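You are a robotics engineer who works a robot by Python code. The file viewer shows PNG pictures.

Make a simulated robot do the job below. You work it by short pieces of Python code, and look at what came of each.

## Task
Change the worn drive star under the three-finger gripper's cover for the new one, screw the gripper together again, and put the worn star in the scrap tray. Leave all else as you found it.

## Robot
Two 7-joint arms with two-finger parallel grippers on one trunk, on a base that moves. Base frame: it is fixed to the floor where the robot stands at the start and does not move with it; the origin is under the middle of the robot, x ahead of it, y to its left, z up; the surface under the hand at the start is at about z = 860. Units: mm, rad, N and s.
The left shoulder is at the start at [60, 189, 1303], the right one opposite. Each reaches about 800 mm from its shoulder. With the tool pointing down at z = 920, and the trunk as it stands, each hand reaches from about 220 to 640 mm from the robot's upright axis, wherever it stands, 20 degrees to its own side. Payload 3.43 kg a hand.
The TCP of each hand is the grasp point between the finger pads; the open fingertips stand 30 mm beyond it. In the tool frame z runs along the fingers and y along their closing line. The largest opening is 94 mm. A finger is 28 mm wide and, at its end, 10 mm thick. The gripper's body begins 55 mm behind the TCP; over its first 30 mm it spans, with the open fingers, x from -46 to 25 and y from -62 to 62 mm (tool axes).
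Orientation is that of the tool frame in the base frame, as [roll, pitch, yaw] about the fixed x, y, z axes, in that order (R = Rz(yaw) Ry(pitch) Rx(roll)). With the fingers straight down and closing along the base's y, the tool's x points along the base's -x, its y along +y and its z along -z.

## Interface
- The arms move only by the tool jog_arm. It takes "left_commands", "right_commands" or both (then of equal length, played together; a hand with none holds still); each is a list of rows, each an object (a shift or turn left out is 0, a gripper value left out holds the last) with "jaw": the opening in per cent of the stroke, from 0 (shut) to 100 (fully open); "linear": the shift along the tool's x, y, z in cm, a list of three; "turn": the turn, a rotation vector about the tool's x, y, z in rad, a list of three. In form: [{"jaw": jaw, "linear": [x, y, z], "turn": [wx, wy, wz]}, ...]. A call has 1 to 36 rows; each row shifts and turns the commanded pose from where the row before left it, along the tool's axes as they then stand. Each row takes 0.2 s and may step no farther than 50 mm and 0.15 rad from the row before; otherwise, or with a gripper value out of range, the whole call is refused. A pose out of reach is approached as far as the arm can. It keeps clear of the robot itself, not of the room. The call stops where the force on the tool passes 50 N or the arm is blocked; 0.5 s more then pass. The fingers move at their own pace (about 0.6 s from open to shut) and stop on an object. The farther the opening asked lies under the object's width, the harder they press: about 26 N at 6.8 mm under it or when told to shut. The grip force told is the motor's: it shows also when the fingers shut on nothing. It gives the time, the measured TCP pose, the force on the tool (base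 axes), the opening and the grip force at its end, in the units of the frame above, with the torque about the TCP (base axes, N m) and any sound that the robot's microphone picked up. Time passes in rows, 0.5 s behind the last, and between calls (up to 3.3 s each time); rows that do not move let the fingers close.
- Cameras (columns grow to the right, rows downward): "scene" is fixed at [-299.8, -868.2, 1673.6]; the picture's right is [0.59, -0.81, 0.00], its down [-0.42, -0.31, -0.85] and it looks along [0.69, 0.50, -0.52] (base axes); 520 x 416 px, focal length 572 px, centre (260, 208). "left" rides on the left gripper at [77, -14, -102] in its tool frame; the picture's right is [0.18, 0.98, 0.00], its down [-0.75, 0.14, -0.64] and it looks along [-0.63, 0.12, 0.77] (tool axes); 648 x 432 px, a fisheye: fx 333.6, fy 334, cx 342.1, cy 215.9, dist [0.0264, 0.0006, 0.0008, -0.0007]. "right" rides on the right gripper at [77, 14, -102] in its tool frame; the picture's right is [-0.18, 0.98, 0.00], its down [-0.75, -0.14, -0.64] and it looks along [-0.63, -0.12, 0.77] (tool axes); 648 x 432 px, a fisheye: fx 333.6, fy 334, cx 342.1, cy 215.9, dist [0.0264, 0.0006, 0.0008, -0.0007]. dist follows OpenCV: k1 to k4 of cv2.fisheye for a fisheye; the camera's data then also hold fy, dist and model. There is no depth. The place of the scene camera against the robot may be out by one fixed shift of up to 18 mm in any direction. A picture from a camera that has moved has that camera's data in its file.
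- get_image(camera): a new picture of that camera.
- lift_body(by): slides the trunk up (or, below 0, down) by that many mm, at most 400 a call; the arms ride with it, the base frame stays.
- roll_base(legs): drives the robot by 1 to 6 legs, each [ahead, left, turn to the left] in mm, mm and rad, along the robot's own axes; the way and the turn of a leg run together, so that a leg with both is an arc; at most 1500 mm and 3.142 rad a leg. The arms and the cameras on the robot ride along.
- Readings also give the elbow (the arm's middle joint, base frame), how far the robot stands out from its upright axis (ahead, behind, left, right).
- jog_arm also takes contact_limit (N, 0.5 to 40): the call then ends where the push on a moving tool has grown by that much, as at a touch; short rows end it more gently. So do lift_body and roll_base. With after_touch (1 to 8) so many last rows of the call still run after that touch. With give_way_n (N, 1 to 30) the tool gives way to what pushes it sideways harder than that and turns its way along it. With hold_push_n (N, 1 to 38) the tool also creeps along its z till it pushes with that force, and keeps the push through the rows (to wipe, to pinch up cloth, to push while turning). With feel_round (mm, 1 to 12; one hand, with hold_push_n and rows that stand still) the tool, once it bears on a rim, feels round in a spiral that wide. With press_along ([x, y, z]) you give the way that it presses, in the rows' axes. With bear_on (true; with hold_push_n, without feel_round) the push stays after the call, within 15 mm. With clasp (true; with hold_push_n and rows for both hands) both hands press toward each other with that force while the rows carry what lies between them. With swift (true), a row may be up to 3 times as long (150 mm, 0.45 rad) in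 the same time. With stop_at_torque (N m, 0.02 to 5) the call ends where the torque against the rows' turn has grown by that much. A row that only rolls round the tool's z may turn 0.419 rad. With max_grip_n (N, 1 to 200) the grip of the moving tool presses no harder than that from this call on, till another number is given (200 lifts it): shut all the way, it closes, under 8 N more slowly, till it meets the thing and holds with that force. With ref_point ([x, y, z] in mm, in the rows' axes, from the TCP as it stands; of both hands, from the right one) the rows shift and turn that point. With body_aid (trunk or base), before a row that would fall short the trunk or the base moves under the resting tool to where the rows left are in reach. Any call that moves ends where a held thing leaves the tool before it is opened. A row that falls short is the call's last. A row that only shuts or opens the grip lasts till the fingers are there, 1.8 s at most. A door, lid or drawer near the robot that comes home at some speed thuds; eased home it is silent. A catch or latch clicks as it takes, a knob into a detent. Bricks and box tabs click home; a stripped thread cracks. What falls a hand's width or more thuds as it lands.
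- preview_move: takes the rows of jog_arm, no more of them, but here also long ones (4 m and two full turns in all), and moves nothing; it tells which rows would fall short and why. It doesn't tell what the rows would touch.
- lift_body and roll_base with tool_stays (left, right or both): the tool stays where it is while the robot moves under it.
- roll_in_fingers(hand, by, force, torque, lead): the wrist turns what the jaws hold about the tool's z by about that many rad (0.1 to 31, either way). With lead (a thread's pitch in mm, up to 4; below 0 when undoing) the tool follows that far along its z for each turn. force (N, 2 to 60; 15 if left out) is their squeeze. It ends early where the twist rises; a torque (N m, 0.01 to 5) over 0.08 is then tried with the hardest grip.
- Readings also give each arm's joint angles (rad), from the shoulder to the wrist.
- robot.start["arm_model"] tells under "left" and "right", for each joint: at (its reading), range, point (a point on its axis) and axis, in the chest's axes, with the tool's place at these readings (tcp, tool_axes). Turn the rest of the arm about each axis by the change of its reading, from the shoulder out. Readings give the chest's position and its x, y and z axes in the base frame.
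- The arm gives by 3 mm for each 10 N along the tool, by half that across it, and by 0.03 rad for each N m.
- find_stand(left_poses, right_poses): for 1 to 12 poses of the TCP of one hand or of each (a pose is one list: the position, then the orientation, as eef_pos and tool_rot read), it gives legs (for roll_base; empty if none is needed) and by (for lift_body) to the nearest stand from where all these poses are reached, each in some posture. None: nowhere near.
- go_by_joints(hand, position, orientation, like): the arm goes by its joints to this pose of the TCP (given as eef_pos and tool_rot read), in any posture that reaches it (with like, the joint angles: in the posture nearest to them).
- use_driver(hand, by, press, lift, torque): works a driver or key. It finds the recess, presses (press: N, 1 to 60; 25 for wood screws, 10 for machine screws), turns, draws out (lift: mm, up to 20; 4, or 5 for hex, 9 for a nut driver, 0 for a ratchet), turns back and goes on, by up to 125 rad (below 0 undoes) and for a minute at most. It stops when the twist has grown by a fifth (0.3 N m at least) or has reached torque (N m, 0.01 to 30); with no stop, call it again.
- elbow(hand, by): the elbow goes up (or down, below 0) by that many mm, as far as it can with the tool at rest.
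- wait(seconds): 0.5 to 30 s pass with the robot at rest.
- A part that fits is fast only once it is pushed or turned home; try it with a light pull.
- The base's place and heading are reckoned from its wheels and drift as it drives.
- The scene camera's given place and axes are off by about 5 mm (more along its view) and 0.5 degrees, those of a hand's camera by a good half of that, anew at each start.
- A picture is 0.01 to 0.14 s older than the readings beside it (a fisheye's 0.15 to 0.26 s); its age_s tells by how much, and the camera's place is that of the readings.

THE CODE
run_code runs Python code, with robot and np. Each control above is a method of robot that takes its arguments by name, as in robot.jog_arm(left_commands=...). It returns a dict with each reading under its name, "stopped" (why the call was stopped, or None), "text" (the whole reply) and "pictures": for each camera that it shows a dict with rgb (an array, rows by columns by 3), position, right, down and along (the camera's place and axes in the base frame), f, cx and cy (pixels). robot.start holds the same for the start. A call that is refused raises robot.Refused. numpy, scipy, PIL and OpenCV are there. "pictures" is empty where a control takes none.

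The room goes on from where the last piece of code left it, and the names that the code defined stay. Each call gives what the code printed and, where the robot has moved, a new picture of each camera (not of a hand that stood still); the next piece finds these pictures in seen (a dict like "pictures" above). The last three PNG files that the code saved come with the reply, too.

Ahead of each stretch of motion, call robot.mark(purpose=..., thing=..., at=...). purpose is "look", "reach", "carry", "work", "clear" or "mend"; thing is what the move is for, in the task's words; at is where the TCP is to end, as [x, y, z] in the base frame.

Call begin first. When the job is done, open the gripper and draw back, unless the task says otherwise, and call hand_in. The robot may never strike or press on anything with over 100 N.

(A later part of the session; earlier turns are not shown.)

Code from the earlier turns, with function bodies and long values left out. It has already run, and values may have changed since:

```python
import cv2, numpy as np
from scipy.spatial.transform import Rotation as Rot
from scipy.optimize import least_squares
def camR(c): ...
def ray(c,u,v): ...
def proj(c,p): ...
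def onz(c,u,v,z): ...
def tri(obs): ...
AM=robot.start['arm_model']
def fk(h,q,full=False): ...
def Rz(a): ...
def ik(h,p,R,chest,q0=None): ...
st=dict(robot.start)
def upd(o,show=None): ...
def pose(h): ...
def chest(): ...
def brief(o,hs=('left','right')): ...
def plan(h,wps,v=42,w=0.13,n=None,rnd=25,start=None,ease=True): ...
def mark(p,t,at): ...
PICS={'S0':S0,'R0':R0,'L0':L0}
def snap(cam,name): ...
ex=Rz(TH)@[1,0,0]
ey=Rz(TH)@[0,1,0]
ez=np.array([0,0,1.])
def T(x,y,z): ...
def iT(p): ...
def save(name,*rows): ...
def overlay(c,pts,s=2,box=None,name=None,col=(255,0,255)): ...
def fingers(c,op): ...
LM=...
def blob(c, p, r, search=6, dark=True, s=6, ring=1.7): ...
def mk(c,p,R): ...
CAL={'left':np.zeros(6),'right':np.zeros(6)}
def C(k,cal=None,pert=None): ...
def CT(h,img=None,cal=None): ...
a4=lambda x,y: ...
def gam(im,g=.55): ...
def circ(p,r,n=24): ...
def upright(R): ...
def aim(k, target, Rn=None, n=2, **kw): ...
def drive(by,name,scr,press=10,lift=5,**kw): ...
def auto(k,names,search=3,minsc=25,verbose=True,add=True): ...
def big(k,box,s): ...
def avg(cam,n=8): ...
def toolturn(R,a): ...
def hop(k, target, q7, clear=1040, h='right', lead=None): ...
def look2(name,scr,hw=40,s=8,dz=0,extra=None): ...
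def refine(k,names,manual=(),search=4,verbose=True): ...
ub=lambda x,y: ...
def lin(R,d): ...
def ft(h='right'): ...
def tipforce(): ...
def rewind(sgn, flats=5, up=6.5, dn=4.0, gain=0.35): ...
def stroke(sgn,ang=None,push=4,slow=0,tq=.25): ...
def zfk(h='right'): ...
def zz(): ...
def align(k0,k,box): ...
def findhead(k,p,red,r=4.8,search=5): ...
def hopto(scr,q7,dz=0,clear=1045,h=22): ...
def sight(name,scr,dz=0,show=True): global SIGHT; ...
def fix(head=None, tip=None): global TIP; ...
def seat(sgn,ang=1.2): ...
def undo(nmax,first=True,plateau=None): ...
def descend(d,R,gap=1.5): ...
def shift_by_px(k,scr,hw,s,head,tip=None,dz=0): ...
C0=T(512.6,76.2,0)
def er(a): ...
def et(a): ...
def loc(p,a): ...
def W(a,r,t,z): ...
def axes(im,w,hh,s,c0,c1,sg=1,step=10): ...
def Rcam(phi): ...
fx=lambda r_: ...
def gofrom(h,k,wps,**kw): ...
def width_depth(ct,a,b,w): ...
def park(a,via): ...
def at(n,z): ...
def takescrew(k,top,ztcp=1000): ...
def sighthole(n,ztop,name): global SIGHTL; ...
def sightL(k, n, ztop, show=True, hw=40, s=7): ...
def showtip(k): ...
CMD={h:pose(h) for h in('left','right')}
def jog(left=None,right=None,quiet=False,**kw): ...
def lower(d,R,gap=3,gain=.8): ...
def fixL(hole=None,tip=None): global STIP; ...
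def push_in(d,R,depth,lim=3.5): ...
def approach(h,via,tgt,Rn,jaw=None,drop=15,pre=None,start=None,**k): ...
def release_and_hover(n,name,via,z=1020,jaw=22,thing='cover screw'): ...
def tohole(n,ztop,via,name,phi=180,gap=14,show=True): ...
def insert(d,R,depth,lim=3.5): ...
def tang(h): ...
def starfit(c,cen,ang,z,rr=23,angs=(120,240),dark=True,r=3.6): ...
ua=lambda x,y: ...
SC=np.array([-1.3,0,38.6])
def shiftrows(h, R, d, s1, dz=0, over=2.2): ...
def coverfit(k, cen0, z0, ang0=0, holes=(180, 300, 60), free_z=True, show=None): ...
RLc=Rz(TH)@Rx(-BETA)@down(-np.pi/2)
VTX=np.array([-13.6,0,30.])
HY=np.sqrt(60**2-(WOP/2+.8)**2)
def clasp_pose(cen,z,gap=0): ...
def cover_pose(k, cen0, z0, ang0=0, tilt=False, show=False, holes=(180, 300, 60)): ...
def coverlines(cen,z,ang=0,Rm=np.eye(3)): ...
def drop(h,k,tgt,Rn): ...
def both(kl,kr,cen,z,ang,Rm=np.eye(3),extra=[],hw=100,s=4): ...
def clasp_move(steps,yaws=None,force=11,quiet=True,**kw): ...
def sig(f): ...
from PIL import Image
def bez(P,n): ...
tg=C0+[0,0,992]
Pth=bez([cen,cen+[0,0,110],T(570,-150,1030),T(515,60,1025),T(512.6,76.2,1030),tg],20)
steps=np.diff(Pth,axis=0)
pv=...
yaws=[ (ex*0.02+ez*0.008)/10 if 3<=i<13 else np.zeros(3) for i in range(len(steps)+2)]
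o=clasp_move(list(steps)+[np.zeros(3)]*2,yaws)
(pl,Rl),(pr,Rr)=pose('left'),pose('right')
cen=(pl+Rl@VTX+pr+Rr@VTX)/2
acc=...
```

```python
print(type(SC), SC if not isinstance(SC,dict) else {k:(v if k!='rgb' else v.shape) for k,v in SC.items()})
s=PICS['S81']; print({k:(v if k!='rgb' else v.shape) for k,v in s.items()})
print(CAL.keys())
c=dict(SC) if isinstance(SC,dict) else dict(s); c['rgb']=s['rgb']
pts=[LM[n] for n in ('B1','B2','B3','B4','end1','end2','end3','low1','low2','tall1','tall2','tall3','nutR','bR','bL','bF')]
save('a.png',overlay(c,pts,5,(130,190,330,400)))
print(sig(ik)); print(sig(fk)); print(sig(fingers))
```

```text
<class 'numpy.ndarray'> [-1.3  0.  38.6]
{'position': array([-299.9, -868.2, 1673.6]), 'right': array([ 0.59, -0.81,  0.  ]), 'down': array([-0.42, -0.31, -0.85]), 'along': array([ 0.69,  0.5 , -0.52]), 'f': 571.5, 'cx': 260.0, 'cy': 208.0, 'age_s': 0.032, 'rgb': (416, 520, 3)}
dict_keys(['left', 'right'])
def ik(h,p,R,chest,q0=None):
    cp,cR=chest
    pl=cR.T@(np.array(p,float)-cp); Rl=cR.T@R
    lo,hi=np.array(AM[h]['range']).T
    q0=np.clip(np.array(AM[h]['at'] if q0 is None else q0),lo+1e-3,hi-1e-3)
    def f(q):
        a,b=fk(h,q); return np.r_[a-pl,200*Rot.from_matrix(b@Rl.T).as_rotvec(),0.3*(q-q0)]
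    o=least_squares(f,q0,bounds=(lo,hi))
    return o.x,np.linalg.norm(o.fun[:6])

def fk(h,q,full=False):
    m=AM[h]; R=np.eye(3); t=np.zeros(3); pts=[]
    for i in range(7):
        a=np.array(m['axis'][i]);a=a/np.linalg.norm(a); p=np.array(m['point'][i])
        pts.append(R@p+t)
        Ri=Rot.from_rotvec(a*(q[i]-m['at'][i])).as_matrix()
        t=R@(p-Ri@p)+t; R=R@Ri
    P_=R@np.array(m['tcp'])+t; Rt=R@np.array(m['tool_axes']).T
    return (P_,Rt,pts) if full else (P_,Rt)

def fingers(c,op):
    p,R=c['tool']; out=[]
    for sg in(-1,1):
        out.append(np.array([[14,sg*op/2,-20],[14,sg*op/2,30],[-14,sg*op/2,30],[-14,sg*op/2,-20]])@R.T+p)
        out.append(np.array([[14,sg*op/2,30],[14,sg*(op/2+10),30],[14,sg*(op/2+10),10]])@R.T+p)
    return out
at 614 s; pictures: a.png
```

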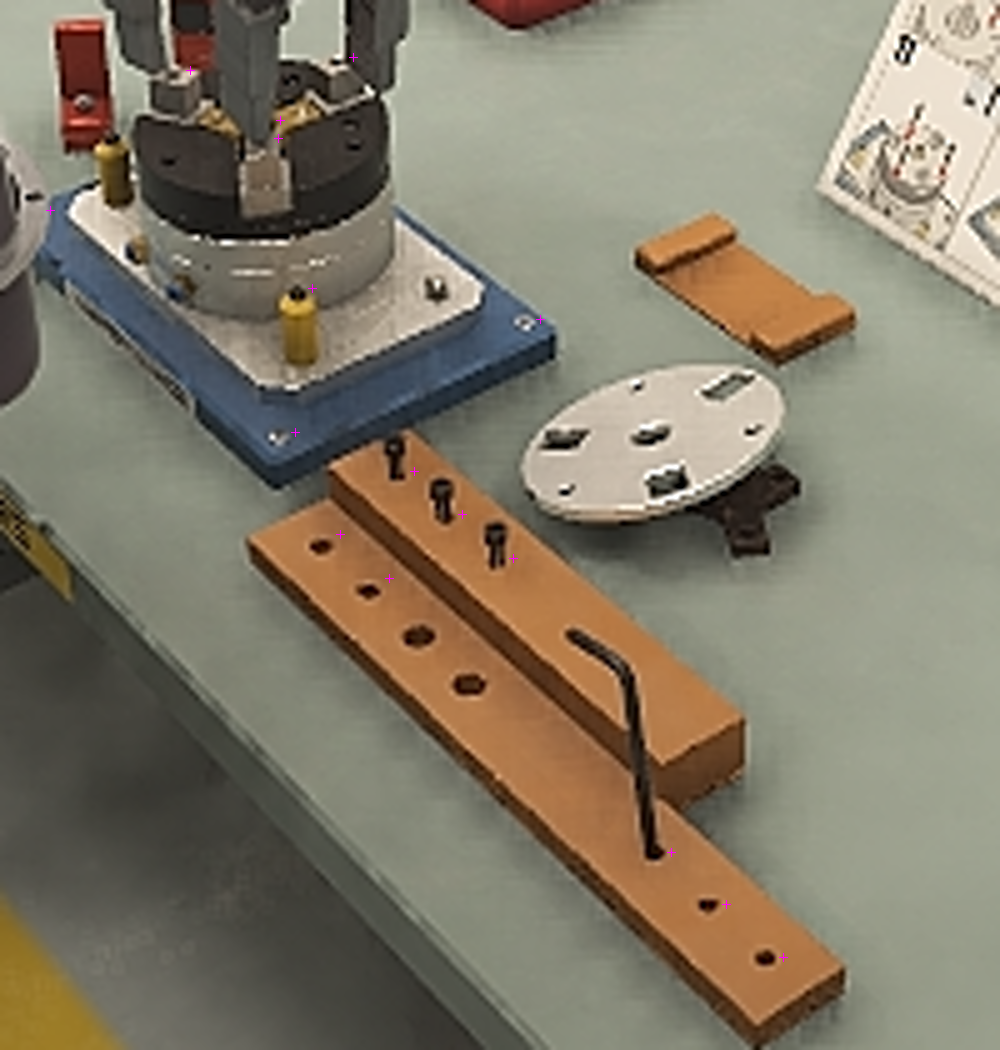

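```python
def px(u,v,s,x0,y0): return np.array([x0+(u+.5)/s-.5,y0+(v+.5)/s-.5])
so={'B2':(279,437),'B3':(526,322),'end1':(654,852),'end2':(708,905),'end3':(765,958),'tall1':(397,476),'tall2':(446,519),'tall3':(497,564),'nutR':(297,293),'bL':(172,76)}
U=np.array([px(*v,5,130,190) for v in so.values()]); Pq=np.array([LM[n] for n in so])
s=PICS['S81']
def scam(e,s=s):
    R=camR(s); u_,_,vt=np.linalg.svd(R); R=u_@vt
    return mk(s,s['position']+e[:3],Rot.from_rotvec(e[3:]).as_matrix()@R)
r_=least_squares(lambda e:np.r_[((proj(scam(e),Pq)-U)/.3).ravel(),e[:3]/12,e[3:]/.012],np.zeros(6),x_scale=[10,10,10,.01,.01,.01],loss='soft_l1')
SE=r_.x; print(SE,np.round(proj(scam(SE),Pq)-U,1).tolist())
cs=scam(SE)
refine('L81',['B1','B4','nutL','bL','bR','gL','gR']); cl=C('L81')
def cpt(x,a,r,dz=0): return x[:3]+Rot.from_rotvec(x[3:]).as_matrix()@(er(a)*r+[0,0,dz])
obsS=[((0,0),(602,519)),((60,48.55),(573,422)),((300,48.55),(803,510)),((180,48.55),(430,630)),((0,45),(757,420)),((120,45),(428,525)),((240,45),(635,612))]
obsL=[((180,48.55),(229,384)),((60,48.55),(686,281)),((0,0),(497,430))]
def res(x):
    o=[(proj(cs,cpt(x,*a))-px(*uv,10,200,225))/.4 for a,uv in obsS]+[(proj(cl,cpt(x,*a))-px(*uv,7,280,210))/.5 for a,uv in obsL]
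    Rm=Rot.from_rotvec(x[3:]).as_matrix(); low=(circ([0,0,-5],60,180)@Rm.T+x[:3])[:,2].min()
    return np.r_[np.ravel(o),(low-860)/1.5]
r_=least_squares(res,np.r_[T(565,-150,882),-.3*ex],x_scale=[1,1,1,.02,.02,.02]); XC=r_.x
Rm=Rot.from_rotvec(XC[3:]).as_matrix(); n=Rm@ez
print(iT(XC[:3]),iT(XC[3:]),'normal',iT(n),'tilt',np.degrees(np.arccos(n[2])),'up dir',np.degrees(np.arctan2(*(-iT(n))[1::-1])),np.round(r_.fun,1))
L_=[l_ for l_ in coverlines(XC[:3],0,0,Rm)]+[circ([0,0,-5],60,72)@Rm.T+XC[:3]]
star=[circ(T(585.5,-185.5,z),7.75) for z in(867,888.5)]
save('a.png',overlay(cs,L_+star,10,(200,225,320,330))); save('b.png',overlay(cl,L_,7,(280,210,440,300)))
```

```text
[ 4.14 -8.79  1.24  0.01  0.   -0.  ] [[0.2, -0.0], [-0.4, 0.2], [-0.1, 0.4], [0.2, 0.0], [0.1, -0.0], [0.1, -0.0], [-0.1, -0.2], [-0.2, -0.5], [-0.2, 0.1], [0.2, 0.0]]
L81 nutL [-0.24 -1.54] 71 True; L81 bL [0.53 0.07] 79 True; L81 bR [ 0.55 -0.62] 110 True; L81 gL [-0.05  0.34] 25 True; L81 gR [0.29 1.03] 21 False; 
L81 pert [-0.24  0.33  0.33] [ 0.57 -1.02 -1.35] res [[1.2, -2.1], [-0.5, 0.2], [-0.2, -0.6], [0.2, 0.7]]
[ 571.01 -142.28  883.04] [-0.29 -0.1   0.02] normal [-0.1   0.28  0.95] tilt 17.629599053721872 up dir -70.21664369887166 [-0.1  0.2 -0.4  0.8 -0.4  0.3  0.8 -0.4 -1.2  0.7 -1.4  0.7 -0.8  0.5  1.5 -0.1  0.4  0.3  0.4  1.7  0.1]
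at 614 s; pictures: a.png, b.png
```

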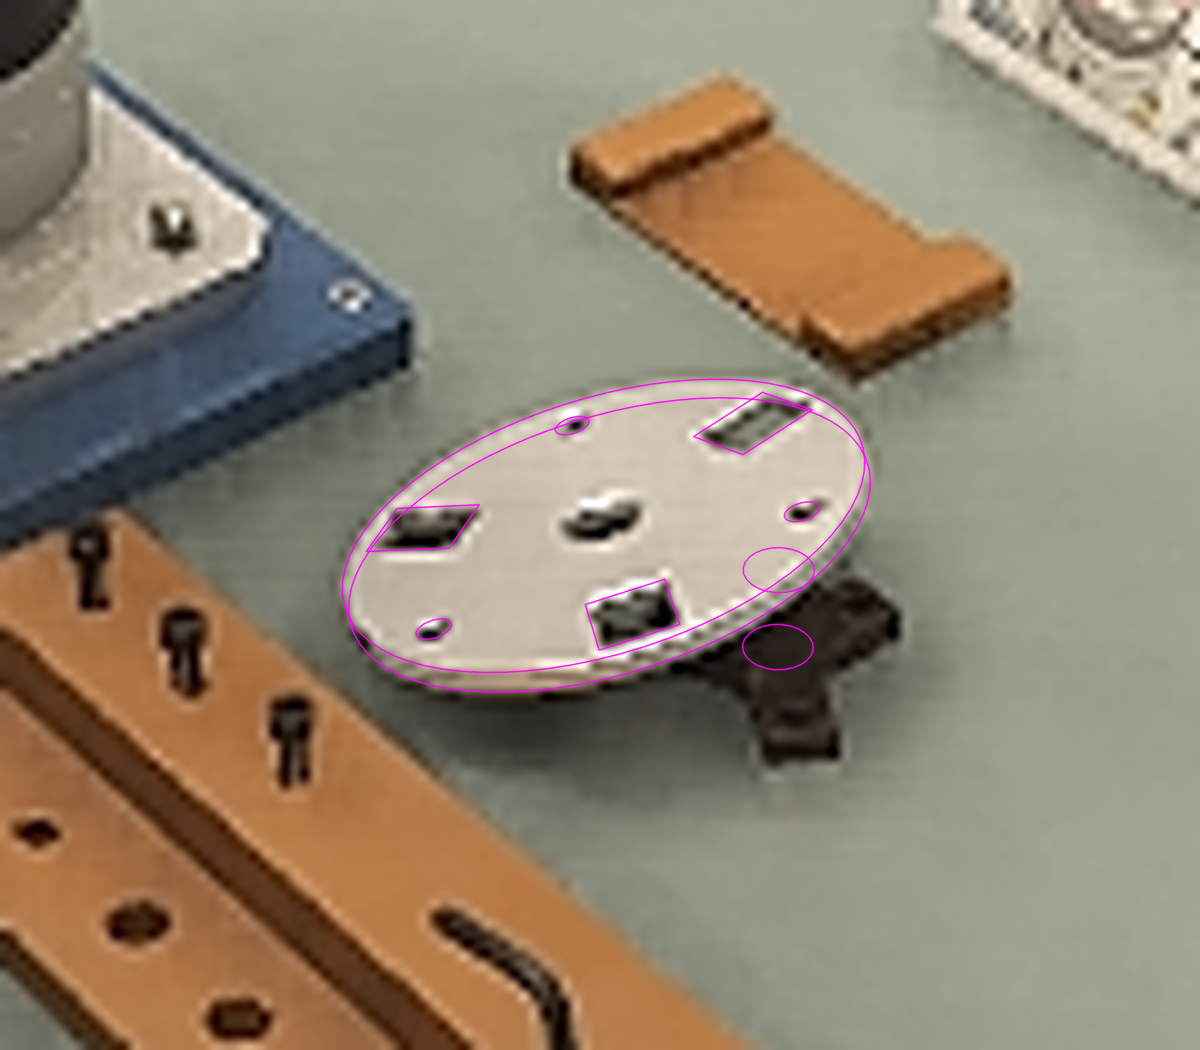

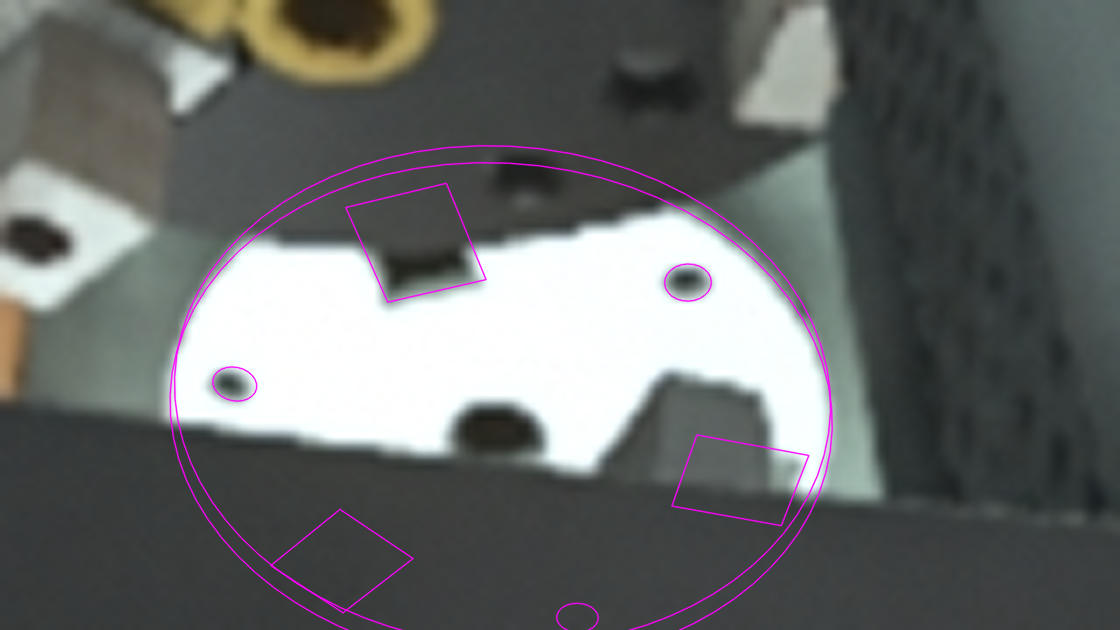

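```python
print(np.round(AM['right']['range'],2).tolist())
def Rside(phi,al,cam=1,roll=0):
    z=er(phi)*np.cos(np.radians(al))-ez*np.sin(np.radians(al)); x=cam*er(phi+90); y=np.cross(z,x)
    return np.c_[x,y,z]@Rz(roll)
q0=np.array(st['right_joint angles']); ch=chest()
for cam in(1,-1):
  for phi in(86,95,105):
    Rp=Rside(phi,24,cam); pp=T(565,-215,916)
    Rq=Rside(phi,0,cam); pq=C0+[0,0,975]-er(phi)*75
    best=None
    for seed in([q0]+[q0+np.array([a,b,c_,0,d,e,f_]) for a in(-.5,.3) for b in(0,.5) for c_ in(-1.2,0,.8) for d in(-1.5,0,1.5) for e in(.7,-1.3) for f_ in(1.5,)]):
        q,e=ik('right',pp,Rp,ch,seed)
        if e<1.5 and (best is None or np.linalg.norm(q-q0)<np.linalg.norm(best-q0)): best=q
    if best is None: print(cam,phi,'none'); continue
    q2,e2=ik('right',pq,Rq,ch,best)
    pts=lambda q:[iT(ch[0]+ch[1]@p_).round() for p_ in np.array(fk('right',q,True)[2])[[3,5]]]
    print(cam,phi,best.round(2),pts(best),'|',q2.round(2),round(e2,1),pts(q2))
```

```text
[[-2.25, 2.25], [-0.31, 2.71], [-0.45, 1.66], [0.03, 2.57], [-2.86, 2.86], [-2.01, 0.96], [-3.0, 3.0]]
1 86 [ 0.55  1.42  0.24  1.25 -2.13 -1.26  1.78] [array([ 473., -353., 1256.]), array([ 552., -402.,  999.])] | [ 0.04  1.34  0.46  1.52 -1.55 -1.57  1.39] 0.0 [array([ 508., -204., 1247.]), array([ 493., -203.,  975.])]
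1 95 [ 0.51  1.47  0.22  1.13 -2.26 -1.35  1.84] [array([ 478., -343., 1245.]), array([ 581., -402.,  999.])] | [ 0.03  1.37  0.41  1.39 -1.7  -1.57  1.54] 0.0 [array([ 511., -202., 1247.]), array([ 537., -203.,  975.])]
1 105 [ 0.46  1.54  0.18  0.99 -2.39 -1.46  1.89] [array([ 484., -330., 1230.]), array([ 613., -396.,  999.])] | [ 0.01  1.44  0.33  1.24 -1.85 -1.61  1.7 ] 0.0 [array([ 514., -193., 1238.]), array([ 585., -194.,  975.])]
-1 86 [ 0.55  1.36  0.39  1.14 -2.14 -1.28 -1.34] [array([ 467., -349., 1253.]), array([ 552., -402.,  999.])] | [ 0.04  1.26  0.63  1.4  -1.55 -1.57 -1.72] 0.0 [array([ 498., -203., 1248.]), array([ 493., -203.,  975.])]
-1 95 [ 0.51  1.42  0.33  1.05 -2.27 -1.36 -1.29] [array([ 474., -340., 1243.]), array([ 581., -402.,  999.])] | [ 0.03  1.32  0.53  1.3  -1.7  -1.57 -1.58] 0.0 [array([ 504., -201., 1246.]), array([ 537., -203.,  975.])]
-1 105 [ 0.46  1.51  0.26  0.93 -2.39 -1.47 -1.24] [array([ 482., -328., 1229.]), array([ 613., -396.,  999.])] | [ 0.01  1.4   0.42  1.17 -1.84 -1.61 -1.42] 0.0 [array([ 510., -193., 1237.]), array([ 585., -194.,  975.])]
at 614 s; pictures: none, as the robot has not moved
```

```python
Rm=Rot.from_rotvec(XC[3:]).as_matrix(); n=Rm@ez
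up=-(n-ez*n[2]); up/=np.linalg.norm(up); sl=up*n[2]+ez*np.sqrt(1-n[2]**2)   # up-slope
Plow=XC[:3]-60*sl-5*n; print('low',iT(Plow))
PH=110; AL=23
RP=Rside(PH,AL,1); print('tool axes',[iT(RP[:,i]).round(2) for i in range(3)])
tipP=Plow+RP[:,1]*2.5-RP[:,2]*98-RP[:,0]*26
PP=tipP-RP[:,2]*30; print('tip',iT(tipP),'TCP',iT(PP))
PRE=PP-RP[:,2]*45
ch=chest(); q0=np.array(st['right_joint angles'])
qP,e=ik('right',PRE,RP,ch,np.array([.46,1.54,.18,.99,-2.39,-1.46,1.89])); print(qP.round(2),e)
p0,R0_=pose('right')
pA=T(530,-120,1095); qA,e=ik('right',pA,R0_,ch,q0); print(qA.round(2),e)
body=np.array([[sx,sy,z] for sx in(-14,14) for sy in(-26,26) for z in(30,)]+[[sx,sy,z] for sx in(-46,25) for sy in(-62,62) for z in(-55,-85)]+[[100,14,-102]],float)
def W_(q):
    p,R=fk('right',q); return ch[0]+ch[1]@p,ch[1]@R
for s_ in np.linspace(0,1,11):
    p,R=W_(qA+(qP-qA)*s_); B=np.array([iT(x) for x in body@R.T+p]); print(round(s_,1),iT(p).round(),'z',iT(R[:,2]).round(2),'x',iT(R[:,0]).round(2),'minz',B[:,2].min().round(),'x range',B[:,0].min().round(),B[:,0].max().round())
```

```text
low [552.17 -89.9  860.1 ]
tool axes [array([-0.94, -0.34,  0.  ]), array([-0.13,  0.37,  0.92]), array([-0.31,  0.86, -0.39])]
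tip [ 607.12 -164.86  900.69] TCP [ 616.56 -190.81  912.42]
[ 0.41  2.04 -0.22  0.34 -2.37 -1.87  2.24] 4.1221523899031265
[-0.1   0.16  0.67  1.82  0.4   0.5  -1.84] 0.0004572086203602943
0.0 [ 530. -120. 1095.] z [-0.    0.19 -0.98] x [ 0.01 -0.98 -0.19] minz 1063.0 x range 468.0 592.0
0.1 [ 632. -165. 1085.] z [ 0.27  0.04 -0.96] x [-0.2  -0.98 -0.1 ] minz 1048.0 x range 546.0 685.0
0.2 [ 729. -195. 1089.] z [ 0.53 -0.01 -0.85] x [-0.34 -0.92 -0.2 ] minz 1048.0 x range 628.0 770.0
0.3 [ 809. -209. 1100.] z [ 0.73  0.04 -0.68] x [-0.34 -0.84 -0.42] minz 1058.0 x range 692.0 851.0
0.4 [ 863. -206. 1109.] z [ 0.85  0.18 -0.49] x [-0.23 -0.71 -0.67] minz 1071.0 x range 746.0 904.0
0.5 [ 886. -193. 1109.] z [ 0.85  0.39 -0.34] x [-0.11 -0.51 -0.85] minz 1053.0 x range 779.0 926.0
0.6 [ 877. -177. 1093.] z [ 0.75  0.61 -0.26] x [-0.1  -0.28 -0.95] minz 1022.0 x range 771.0 918.0
0.7 [ 841. -168. 1060.] z [ 0.54  0.8  -0.25] x [-0.27 -0.12 -0.96] minz 992.0 x range 738.0 881.0
0.8 [ 782. -173. 1017.] z [ 0.28  0.91 -0.3 ] x [-0.56 -0.09 -0.82] minz 971.0 x range 686.0 841.0
0.9 [ 709. -194.  970.] z [-0.01  0.93 -0.36] x [-0.84 -0.21 -0.5 ] minz 929.0 x range 619.0 782.0
1.0 [ 628. -229.  931.] z [-0.3   0.86 -0.4 ] x [-0.94 -0.33 -0.  ] minz 895.0 x range 563.0 706.0
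at 614 s; pictures: none, as the robot has not moved
```

```python
PH=101; AL=23
RP=Rside(PH,AL,1)
# cover after the pinch: centre over the same spot, plane of the pads, low rim on the bench
cmid=XC[:3]-2.5*n; cmid=cmid-up*1.2; cmid[2]=860+60*np.sin(np.radians(AL))+2.5*np.cos(np.radians(AL))
hub=T(585.5,-185.5,888.5); print('hub lateral',(hub-cmid)@-RP[:,0],'radial',(hub-cmid)@-RP[:,2])
LATP=31.5; RADP=34
tipP=cmid-RP[:,2]*RADP-RP[:,0]*LATP; PP=tipP-RP[:,2]*30; PRE=PP-RP[:,2]*36
print(iT(tipP),iT(PP),iT(PRE))
qP,e=ik('right',PRE,RP,ch,np.array([.46,1.54,.18,.99,-2.39,-1.46,1.89])); print(qP.round(2),e)
# pad corners against the cover as it lies now (opening 32)
for nm,yy in(('lower pad',-16),('upper pad',16),('lower back',-26)):
    print(nm,[round(float((PP+RP@[sx,yy,zz_]-XC[:3])@n),1) for sx in(-14,14) for zz_ in(30,8)],'z',[round(float((PP+RP@[sx,yy,zz_])[2]),1) for sx in(-14,) for zz_ in(30,8)])
sm=lambda t:(lambda u:u*u*(3-2*u))(np.clip(t,0,1))
def wrist_ik(pw,q):
    f=lambda x:np.r_[ch[0]+ch[1]@fk('right',np.r_[x,q[4:]],True)[2][5]-pw,.5*(x-q[:4])]
    return least_squares(f,q[:4]).x
w0=ch[0]+ch[1]@fk('right',q0,True)[2][5]; w1=ch[0]+ch[1]@fk('right',qP,True)[2][5]; print(iT(w0),iT(w1))
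NP=30
Wp=bez([w0,w0+T(-10,-60,70),T(500,-260,1260),T(590,-430,1160),w1],NP)
Q=[];q=q0.copy()
for i,pw in enumerate(Wp):
    t=i/NP; qn=q0+(qP-q0)*sm(t)
    qn[4]=q0[4]+(qP[4]-q0[4])*sm((t-.2)/.55); qn[6]=q0[6]+(qP[6]-q0[6])*sm((t-.15)/.65)
    qn[5]=np.interp(t,[0,.1,.32,.6,.9,1],[q0[5],q0[5],-.22,-.5,qP[5]+.06,qP[5]])
    qn[:4]=wrist_ik(pw,qn); Q.append(qn)
prev=None
for i,q in enumerate(Q):
    p,R=W_(q); B=np.array([iT(x) for x in body@R.T+p])
    d=(0,0) if prev is None else (np.linalg.norm(p-prev[0]),Rot.from_matrix(prev[1].T@R).magnitude()); prev=(p,R)
    print(i,q.round(2),iT(p).round(),'minz',B[:,2].min().round(),'xmax',B[:,0].max().round(),np.round(d,2))
```

```text
hub lateral 6.046539274817535 radial 43.07363006180378
[ 607.75 -166.58  899.03] [ 613.02 -193.69  910.75] [ 619.34 -226.22  924.82]
[ 0.45  1.71  0.03  0.74 -2.32 -1.6   2.08] 0.000804355999985378
lower pad [-12.0, -9.9, -10.7, -8.6] z [884.3, 892.9]
upper pad [19.8, 21.9, 21.1, 23.2] z [913.8, 922.4]
lower back [-21.9, -19.8, -20.7, -18.5] z [875.1, 883.7]
[ 516.11   -4.96 1223.5 ] [ 655.23 -411.47 1004.98]
0 [-0.55  0.44  0.7   1.62  0.53  0.33 -1.54] [ 516.   34. 1022.] minz 990.0 xmax 578.0 [0 0]
1 [-0.53  0.41  0.7   1.64  0.53  0.33 -1.54] [ 517.   29. 1028.] minz 996.0 xmax 578.0 [8.16 0.01]
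2 [-0.5   0.37  0.7   1.68  0.53  0.33 -1.54] [ 516.   16. 1038.] minz 1005.0 xmax 579.0 [15.56  0.03]
3 [-0.46  0.33  0.7   1.73  0.53  0.33 -1.54] [ 516.   -3. 1046.] minz 1014.0 xmax 580.0 [21.36  0.05]
4 [-0.4   0.3   0.69  1.78  0.53  0.24 -1.54] [ 532.  -27. 1052.] minz 1018.0 xmax 594.0 [29.02  0.1 ]
5 [-0.34  0.28  0.68  1.82  0.53  0.16 -1.54] [ 549.  -53. 1057.] minz 1021.0 xmax 608.0 [31.01  0.11]
6 [-0.28  0.27  0.67  1.85  0.53  0.08 -1.48] [ 564.  -81. 1060.] minz 1023.0 xmax 622.0 [32.76  0.14]
7 [-0.21  0.28  0.66  1.87  0.5  -0.   -1.38] [ 580. -112. 1062.] minz 1025.0 xmax 634.0 [34.21  0.16]
8 [-0.15  0.29  0.64  1.89  0.42 -0.09 -1.24] [ 595. -142. 1065.] minz 1026.0 xmax 645.0 [33.94  0.15]
9 [-0.08  0.32  0.63  1.9   0.29 -0.17 -1.06] [ 611. -169. 1067.] minz 1027.0 xmax 654.0 [31.62  0.13]
10 [-0.02  0.35  0.61  1.9   0.11 -0.23 -0.84] [ 624. -191. 1068.] minz 1028.0 xmax 663.0 [25.25  0.11]
11 [ 0.05  0.38  0.59  1.89 -0.09 -0.27 -0.61] [ 632. -207. 1065.] minz 1025.0 xmax 670.0 [18.3  0.1]
12 [ 0.11  0.42  0.57  1.87 -0.32 -0.3  -0.35] [ 639. -219. 1061.] minz 1022.0 xmax 677.0 [14.66  0.1 ]
13 [ 0.16  0.47  0.55  1.85 -0.57 -0.33 -0.08] [ 645. -227. 1055.] minz 1017.0 xmax 682.0 [11.52  0.1 ]
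14 [ 0.21  0.52  0.52  1.82 -0.83 -0.37  0.2 ] [ 648. -232. 1047.] minz 1012.0 xmax 685.0 [9.86 0.1 ]
15 [ 0.26  0.58  0.5   1.79 -1.09 -0.4   0.47] [ 647. -236. 1037.] minz 1004.0 xmax 683.0 [10.51  0.11]
16 [ 0.3   0.64  0.47  1.75 -1.34 -0.43  0.75] [ 644. -240. 1025.] minz 990.0 xmax 679.0 [12.85  0.11]
17 [ 0.34  0.7   0.44  1.7  -1.58 -0.47  1.01] [ 638. -246. 1012.] minz 974.0 xmax 677.0 [15.62  0.11]
18 [ 0.37  0.77  0.41  1.65 -1.8  -0.5   1.26] [ 631. -254.  998.] minz 959.0 xmax 672.0 [17.99  0.11]
19 [ 0.4   0.84  0.39  1.6  -1.99 -0.62  1.48] [ 622. -249.  989.] minz 949.0 xmax 667.0 [13.14  0.15]
20 [ 0.42  0.91  0.35  1.53 -2.14 -0.73  1.68] [ 611. -247.  981.] minz 940.0 xmax 659.0 [13.58  0.15]
21 [ 0.44  0.99  0.32  1.47 -2.26 -0.85  1.85] [ 602. -246.  974.] minz 933.0 xmax 651.0 [11.4   0.14]
22 [ 0.45  1.07  0.29  1.39 -2.31 -0.96  1.97] [ 599. -245.  969.] minz 929.0 xmax 646.0 [6.7  0.13]
23 [ 0.46  1.16  0.26  1.31 -2.32 -1.08  2.05] [ 602. -242.  966.] minz 925.0 xmax 652.0 [5.55 0.11]
24 [ 0.47  1.24  0.22  1.23 -2.32 -1.2   2.08] [ 605. -238.  963.] minz 923.0 xmax 659.0 [5.97 0.09]
25 [ 0.47  1.34  0.19  1.13 -2.32 -1.31  2.08] [ 608. -234.  959.] minz 920.0 xmax 664.0 [5.62 0.09]
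26 [ 0.47  1.44  0.15  1.03 -2.32 -1.43  2.08] [ 610. -231.  956.] minz 918.0 xmax 667.0 [5.49 0.09]
27 [ 0.47  1.54  0.1   0.92 -2.32 -1.54  2.08] [ 610. -227.  951.] minz 913.0 xmax 670.0 [5.88 0.09]
28 [ 0.46  1.62  0.07  0.84 -2.32 -1.56  2.08] [ 616. -227.  937.] minz 901.0 xmax 678.0 [15.45  0.03]
29 [ 0.46  1.68  0.04  0.78 -2.32 -1.58  2.08] [ 619. -227.  928.] minz 892.0 xmax 682.0 [8.97 0.02]
30 [ 0.45  1.71  0.03  0.74 -2.32 -1.6   2.08] [ 619. -226.  925.] minz 889.0 xmax 684.0 [3.62 0.02]
at 614 s; pictures: none, as the robot has not moved
```

```python
def rows_from_poses(h,poses,jaws=None,start=None,wmax=.147):
    p,R=start or pose(h); rows=[]
    for i,(pn,Rn) in enumerate(poses):
        rv=Rot.from_matrix(R.T@Rn).as_rotvec(); a=np.linalg.norm(rv)
        if a>wmax: rv*=wmax/a
        r_={'linear':[float(x) for x in R.T@(pn-p)/10],'turn':[float(x) for x in rv]}
        if jaws is not None: r_['jaw']=float(jaws[i]/.94)
        rows.append(r_); p=pn; R=R@Rot.from_rotvec(rv).as_matrix()
    return rows
PS=[W_(q) for q in Q]; dp=p0-PS[0][0]; dr=Rot.from_matrix(R0_@PS[0][1].T).as_rotvec(); print(dp,dr)
PS2=[(p+dp*(1-i/NP),Rot.from_rotvec(dr*(1-i/NP)).as_matrix()@R) for i,(p,R) in enumerate(PS)][1:]
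rr=rows_from_poses('right',PS2,np.interp(np.arange(NP),[0,4,12],[56,56,35]))
pLv=T(512.6,100,1075)
pl,Rl=pose('left')
ll=plan('left',[(pl+T(0,14,35),Rl,None),(pLv,Rcam(90),None)],n=9)
for i,r_ in enumerate(ll): r_['jaw']=float(np.interp(i,[0,2,8],[56,56,94])/.94)
ll2=ll+[{'linear':[0,0,0]}]*(len(rr)-len(ll))
print(robot.preview_move(left_commands=ll2,right_commands=rr)['text'])
```

```text
[-0.15  0.02 -1.63] [ 0.  0. -0.]
right hand would fall short: row 23, 24, 25, 26, 27, 28, 29 (row 23: joint 6 at its end (1 is at the shoulder); short by 5.0 mm and 0.105 rad; another posture of the arm reaches the last pose; with body_aid the robot looks for a place from which the rows are in reach)
at 614 s; pictures: scene
```

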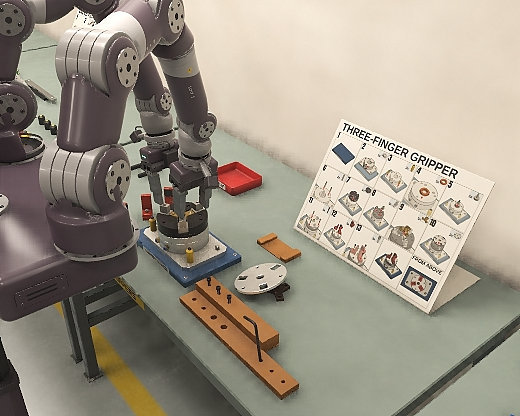

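```python
mark('mend','cover',PRE)
p7,R7=PS2[6]
rr=rows_from_poses('right',PS2[:7],np.interp(np.arange(7),[0,3,6],[56,56,35]))
ll=plan('left',[(pl+T(0,14,35),Rl,None),(pLv,Rcam(90),None)],n=7)
for i,r_ in enumerate(ll): r_['jaw']=float(np.interp(i,[0,2,6],[56,56,94])/.94)
o=jog(ll,rr)
ch=chest(); q1_=np.array(st['right_joint angles']); print(q1_)
for j in(19,22,26):
    print(j)
    for s_ in np.linspace(0,1,6):
        p,R=W_(q1_+(Q[j]-q1_)*s_); B=np.array([iT(x) for x in body@R.T+p]); print('  ',round(s_,1),iT(p).round(),'minz',B[:,2].min().round(),'xmax',B[:,0].max().round(),'ymax',B[:,1].max().round())
```

```text
t 616.7 stopped: None
  left [518.9, -40.9, 1074.8] [3.138, 0.0, 1.302] F [-0.4, -0.1, 0.0] T [0.02, -0.03, 0.0] open 93.9 0.1 q [-0.284, 0.171, 0.7, 1.855, -0.005, 0.412, -1.272]
  right [529.1, -260.4, 1060.4] [-2.891, 0.206, -2.288] F [-0.7, -0.1, 0.2] T [-0.01, 0.0, -0.01] open 35.3 0.1 q [-0.215, 0.264, 0.681, 1.862, 0.497, 0.012, -1.386]
  > left joints allow a turn about the tool's z of: [1.745, -4.189]
  > right joints allow a turn about the tool's z of: [6.283, -4.887]
   e l [-1.39 -2.03 -0.2 ] [-0. -4. -1.]
   e r [-0.33  0.77 -0.72] [3. 5. 4.]
[-0.21  0.26  0.68  1.86  0.5   0.01 -1.39]
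19
   0.0 [ 575. -112. 1062.] minz 1025.0 xmax 630.0 ymax -46.0
   0.2 [ 625. -155. 1057.] minz 1018.0 xmax 671.0 ymax -82.0
   0.4 [ 662. -185. 1051.] minz 1012.0 xmax 702.0 ymax -113.0
   0.6 [ 677. -205. 1038.] minz 1003.0 xmax 715.0 ymax -142.0
   0.8 [ 663. -224. 1017.] minz 980.0 xmax 702.0 ymax -176.0
   1.0 [ 620. -251.  990.] minz 949.0 xmax 666.0 ymax -213.0
22
   0.0 [ 575. -112. 1062.] minz 1025.0 xmax 630.0 ymax -46.0
   0.2 [ 651. -156. 1060.] minz 1020.0 xmax 692.0 ymax -83.0
   0.4 [ 704. -176. 1055.] minz 1018.0 xmax 744.0 ymax -110.0
   0.6 [ 715. -186. 1039.] minz 1005.0 xmax 754.0 ymax -140.0
   0.8 [ 677. -203. 1007.] minz 966.0 xmax 719.0 ymax -163.0
   1.0 [ 597. -247.  969.] minz 929.0 xmax 644.0 ymax -207.0
26
   0.0 [ 575. -112. 1062.] minz 1025.0 xmax 630.0 ymax -46.0
   0.2 [ 691. -153. 1065.] minz 1024.0 xmax 732.0 ymax -80.0
   0.4 [ 766. -164. 1068.] minz 1033.0 xmax 807.0 ymax -105.0
   0.6 [ 775. -163. 1052.] minz 1017.0 xmax 817.0 ymax -122.0
   0.8 [ 716. -178. 1009.] minz 970.0 xmax 765.0 ymax -139.0
   1.0 [ 608. -233.  956.] minz 918.0 xmax 665.0 ymax -193.0
at 617 s; pictures: scene, right, left
```

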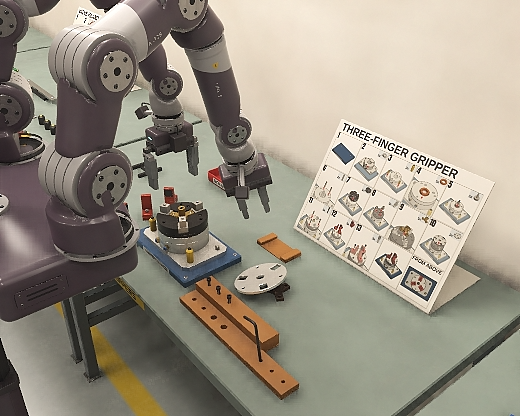

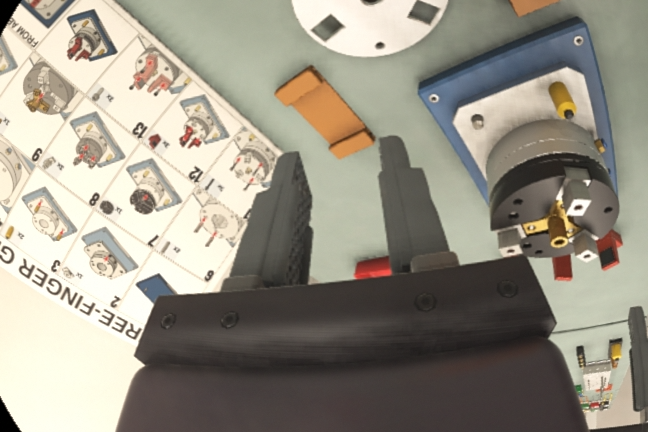

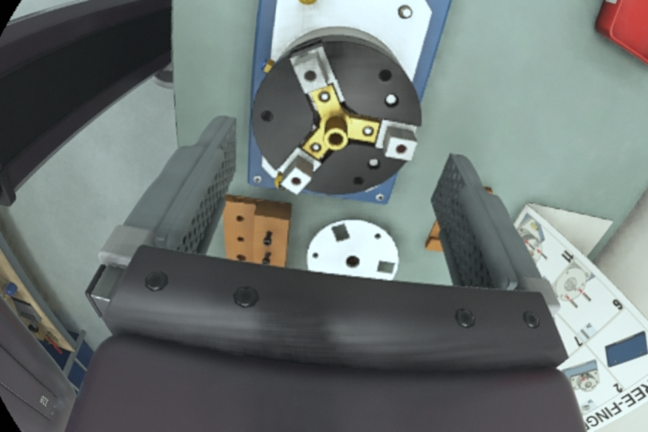

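```python
snap('left','L82'); snap('right','R82')
refine('L82',['B2','B3','bL','bR','bF','gL','gR','gN']); refine('R82',['B2','B3','bR','bF','gR'])
cl2,cr2=C('L82'),C('R82')
L_=coverlines(XC[:3],0,0,Rm)
save('a.png',[overlay(cl2,L_,6,(295,205,415,285)),overlay(cr2,L_,4,(280,0,460,120))])
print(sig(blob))
```

```text
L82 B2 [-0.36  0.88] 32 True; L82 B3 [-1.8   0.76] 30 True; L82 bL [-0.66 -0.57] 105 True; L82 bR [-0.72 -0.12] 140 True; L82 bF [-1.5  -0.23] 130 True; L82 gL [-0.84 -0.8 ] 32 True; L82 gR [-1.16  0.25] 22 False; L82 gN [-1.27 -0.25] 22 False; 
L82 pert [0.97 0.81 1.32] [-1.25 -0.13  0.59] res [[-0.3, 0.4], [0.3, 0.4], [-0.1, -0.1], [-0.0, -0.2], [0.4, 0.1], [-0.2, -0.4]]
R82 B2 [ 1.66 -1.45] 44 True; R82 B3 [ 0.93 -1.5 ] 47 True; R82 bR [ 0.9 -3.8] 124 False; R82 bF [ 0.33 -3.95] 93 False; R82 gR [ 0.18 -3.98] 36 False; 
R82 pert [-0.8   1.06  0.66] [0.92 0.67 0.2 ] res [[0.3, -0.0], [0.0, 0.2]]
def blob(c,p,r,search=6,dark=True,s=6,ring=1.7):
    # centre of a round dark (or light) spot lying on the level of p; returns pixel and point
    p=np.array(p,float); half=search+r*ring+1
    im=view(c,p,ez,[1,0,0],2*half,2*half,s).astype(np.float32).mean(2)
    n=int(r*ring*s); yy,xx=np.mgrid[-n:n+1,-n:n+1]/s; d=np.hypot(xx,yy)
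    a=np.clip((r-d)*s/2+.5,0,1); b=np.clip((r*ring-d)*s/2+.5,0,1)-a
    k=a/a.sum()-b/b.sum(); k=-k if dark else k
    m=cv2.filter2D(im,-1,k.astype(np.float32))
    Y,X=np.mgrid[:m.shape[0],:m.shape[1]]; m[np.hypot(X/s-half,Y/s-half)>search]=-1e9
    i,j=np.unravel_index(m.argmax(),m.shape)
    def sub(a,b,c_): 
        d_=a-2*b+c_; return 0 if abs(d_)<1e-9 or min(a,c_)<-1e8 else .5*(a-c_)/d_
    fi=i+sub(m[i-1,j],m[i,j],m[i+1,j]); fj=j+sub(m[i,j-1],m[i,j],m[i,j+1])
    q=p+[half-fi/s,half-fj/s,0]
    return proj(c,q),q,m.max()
at 617 s; pictures: a.png
```

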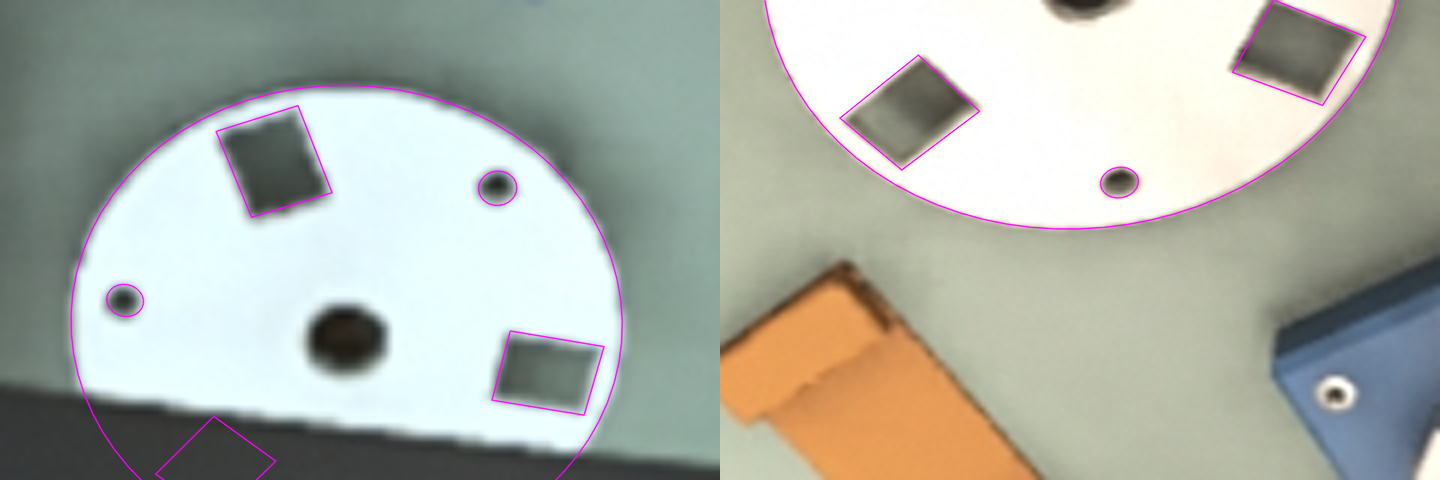

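```python
j=21
p,R=W_(Q[j])
for s_ in np.linspace(0,1,6):
    p_,R_=W_(q1_+(Q[j]-q1_)*s_); B=np.array([iT(x) for x in body@R_.T+p_]); print('  ',round(s_,1),iT(p_).round(),'minz',B[:,2].min().round(),'xmax',B[:,0].max().round())
o=upd(robot.go_by_joints(hand='right',position=[float(x) for x in p],orientation=[float(x) for x in Rot.from_matrix(R).as_euler('xyz')],like=[float(x) for x in Q[j]]))
brief(o,['right']); CMD['right']=pose('right')
pr,Rr=pose('right')
rr=plan('right',[(PRE-RP[:,2]*8+[0,0,14],RP,None),(PRE,RP,None)],rnd=12)+[{}]
print(len(rr),robot.preview_move(right_commands=[r_ or {'linear':[0,0,0]} for r_ in rr])['text'])
```

```text
0.0 [ 575. -112. 1062.] minz 1025.0 xmax 630.0
   0.2 [ 642. -156. 1059.] minz 1019.0 xmax 684.0
   0.4 [ 690. -179. 1053.] minz 1015.0 xmax 730.0
   0.6 [ 701. -192. 1038.] minz 1005.0 xmax 740.0
   0.8 [ 670. -209. 1010.] minz 969.0 xmax 712.0
   1.0 [ 601. -248.  974.] minz 934.0 xmax 649.0
t 620.6 stopped: None
  right [511.4, -397.7, 974.2] [2.481, 0.113, 2.917] F [0.2, -0.5, 0.3] T [0.0, 0.03, 0.0] open 35.3 0.0 q [0.443, 1.018, 0.286, 1.492, -2.244, -0.84, 1.826]
8 every row is in reach
at 621 s; pictures: scene, right
```

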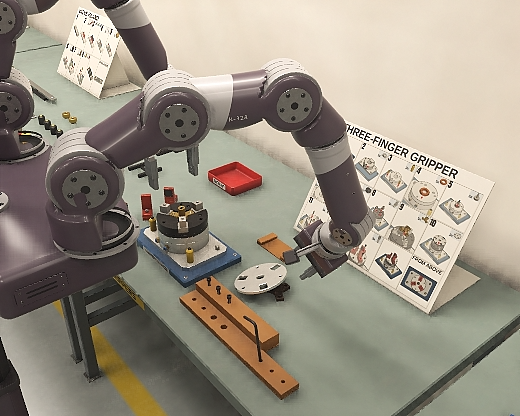

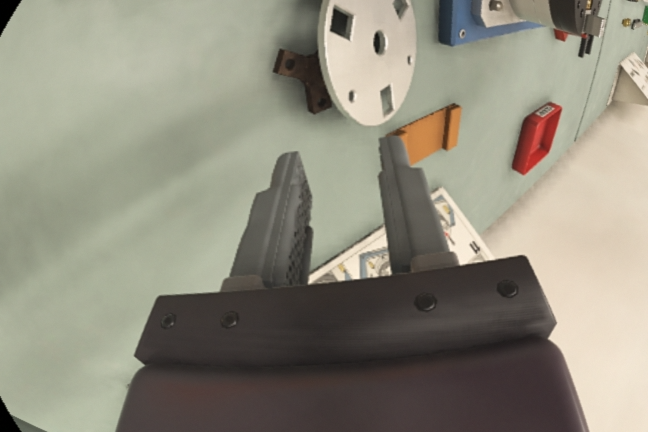

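```python
o=jog(None,rr)
snap('right','R83'); c=C('R83')
hubl=[circ(T(585.5,-185.5,z),7.75) for z in(867,888.5)]
L_=coverlines(XC[:3],0,0,Rm)+[circ([0,0,-5],60,72)@Rm.T+XC[:3]]+hubl
fin=[np.array([[14,sg*17.5,0],[14,sg*17.5,30],[-14,sg*17.5,30],[-14,sg*17.5,0]])@RP.T+PP for sg in(-1,1)]
save('a.png',gam(overlay(c,L_+fin,4,(220,0,460,240)),.7))
```

```text
t 622.7 stopped: None
  right [539.3, -382.9, 924.4] [1.974, -0.002, 3.063] F [0.4, -0.1, 0.4] T [-0.01, 0.0, 0.06] open 35.3 0.0 q [0.449, 1.737, 0.0, 0.747, -2.318, -1.595, 2.08]
  > right joints allow a turn about the tool's z of: [0.873, -5.236]
   e r [ 2.1  -0.21 -0.42] [-2.  2. -3.]
at 623 s; pictures: scene, right, a.png
```

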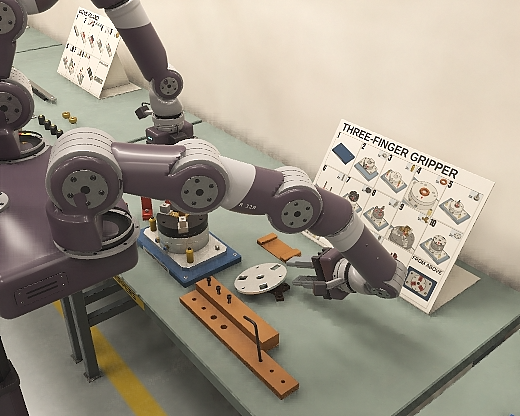

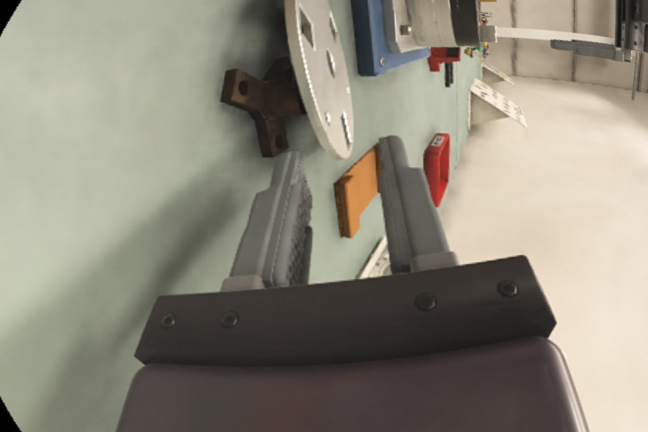

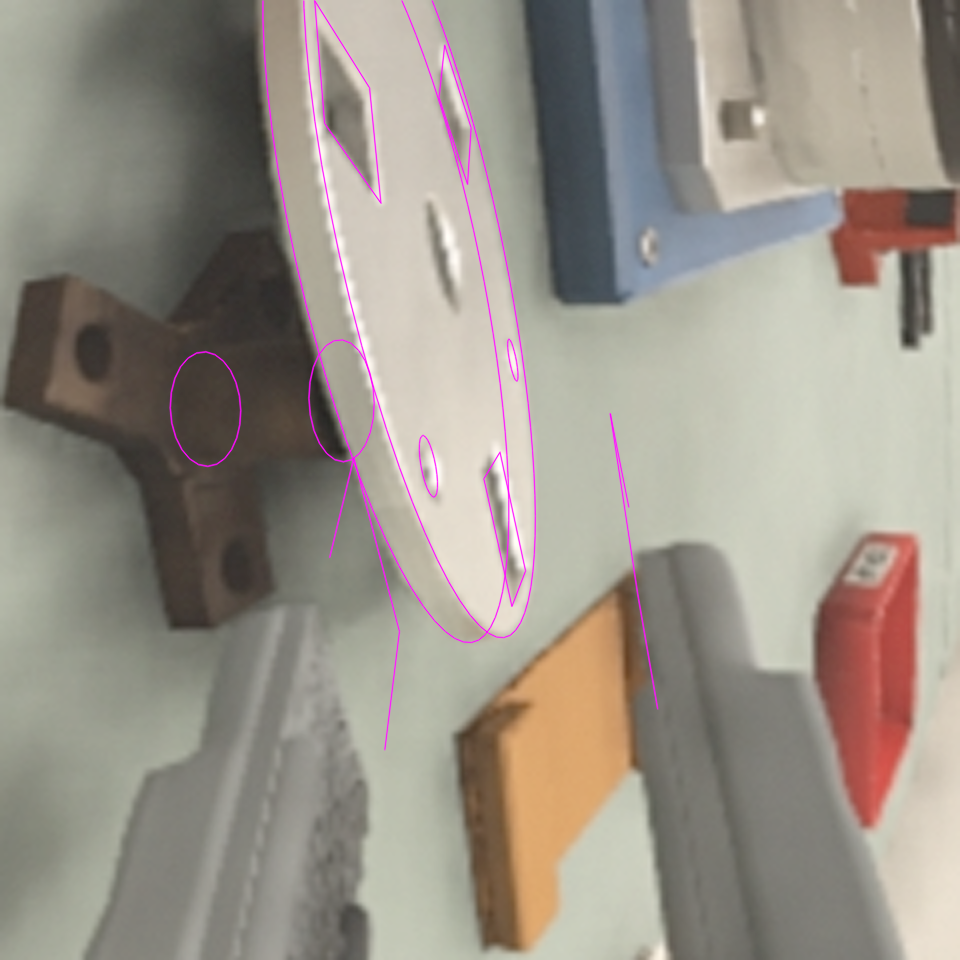

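```python
ct=CT('right','R83')
def onx(u,v,x):
    o_,d=ray(ct,*px(u,v,4,220,0)); return (o_+d*(x-o_[0])/d[0]).round(1)
for nm,(u,v) in dict(tip_in=(640,552),tip_out=(715,545),step_in=(755,672),step_out=(808,675),ltip_in=(314,607),ltip_out=(245,618),lstep_in=(203,760),lstep_out=(148,775)).items():
    print(nm,[onx(u,v,x) for x in(14,11,8)])
save('a.png',big('R83',(235,125,455,265),5))
```

```text
tip_in [array([14. , 18.7, 28.6]), array([11. , 18.9, 34.5]), array([ 8. , 19. , 40.3])]
tip_out [array([14. , 26.9, 27.8]), array([11. , 27.4, 33.6]), array([ 8. , 27.9, 39.4])]
step_in [array([14. , 27.1,  1.5]), array([11. , 27.6,  6.1]), array([ 8. , 28.1, 10.7])]
step_out [array([14. , 31.7, -0.2]), array([11. , 32.5,  4.3]), array([ 8. , 33.2,  8.9])]
ltip_in [array([ 14. , -17.9,  28.2]), array([ 11. , -19.4,  34. ]), array([  8. , -20.9,  39.8])]
ltip_out [array([ 14. , -26.1,  28.6]), array([ 11. , -28. ,  34.4]), array([  8. , -29.8,  40.3])]
lstep_in [array([ 14. , -25.9,   0.8]), array([ 11. , -27.8,   5.4]), array([  8. , -29.6,  10. ])]
lstep_out [array([ 14. , -31.5,  -0.2]), array([ 11. , -33.6,   4.4]), array([  8. , -35.7,   9. ])]
at 623 s; pictures: a.png
```

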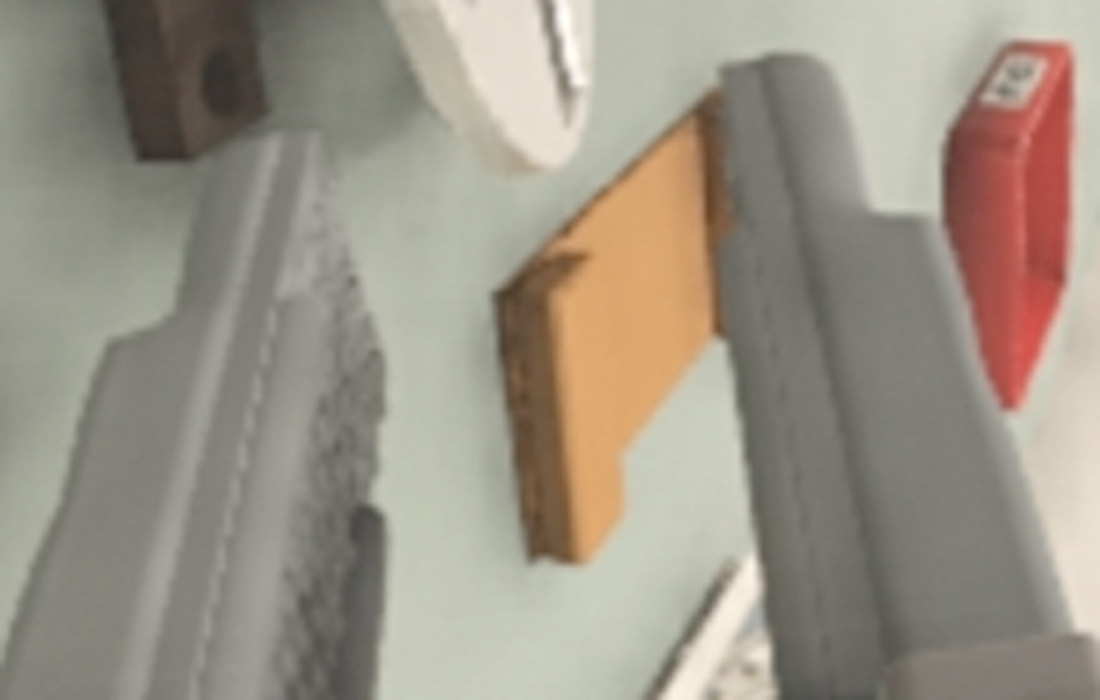

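```python
mark('reach','cover',PP)
pr,Rr=pose('right'); d=PP-RP[:,0]*.7-pr
rows=[lin(Rr,d*f_) for f_ in(.2,.3,.25,.17,.08)]+[{}]
o=jog(None,rows)
snap('right','R84'); c=C('R84')
save('a.png',gam(overlay(c,L_,4,(220,0,460,240)),.7))
```

```text
t 624.1 stopped: None
  right [539.4, -350.4, 912.3] [1.974, -0.002, 3.063] F [0.2, -0.2, -0.3] T [0.01, 0.01, 0.01] open 35.3 0.0 q [0.398, 1.714, 0.079, 0.784, -2.274, -1.513, 2.032]
  > right joints allow a turn about the tool's z of: [0.873, -5.236]
   e r [ 1.38 -1.72  1.07] [-2.  2. -3.]
at 624 s; pictures: scene, right, a.png
```

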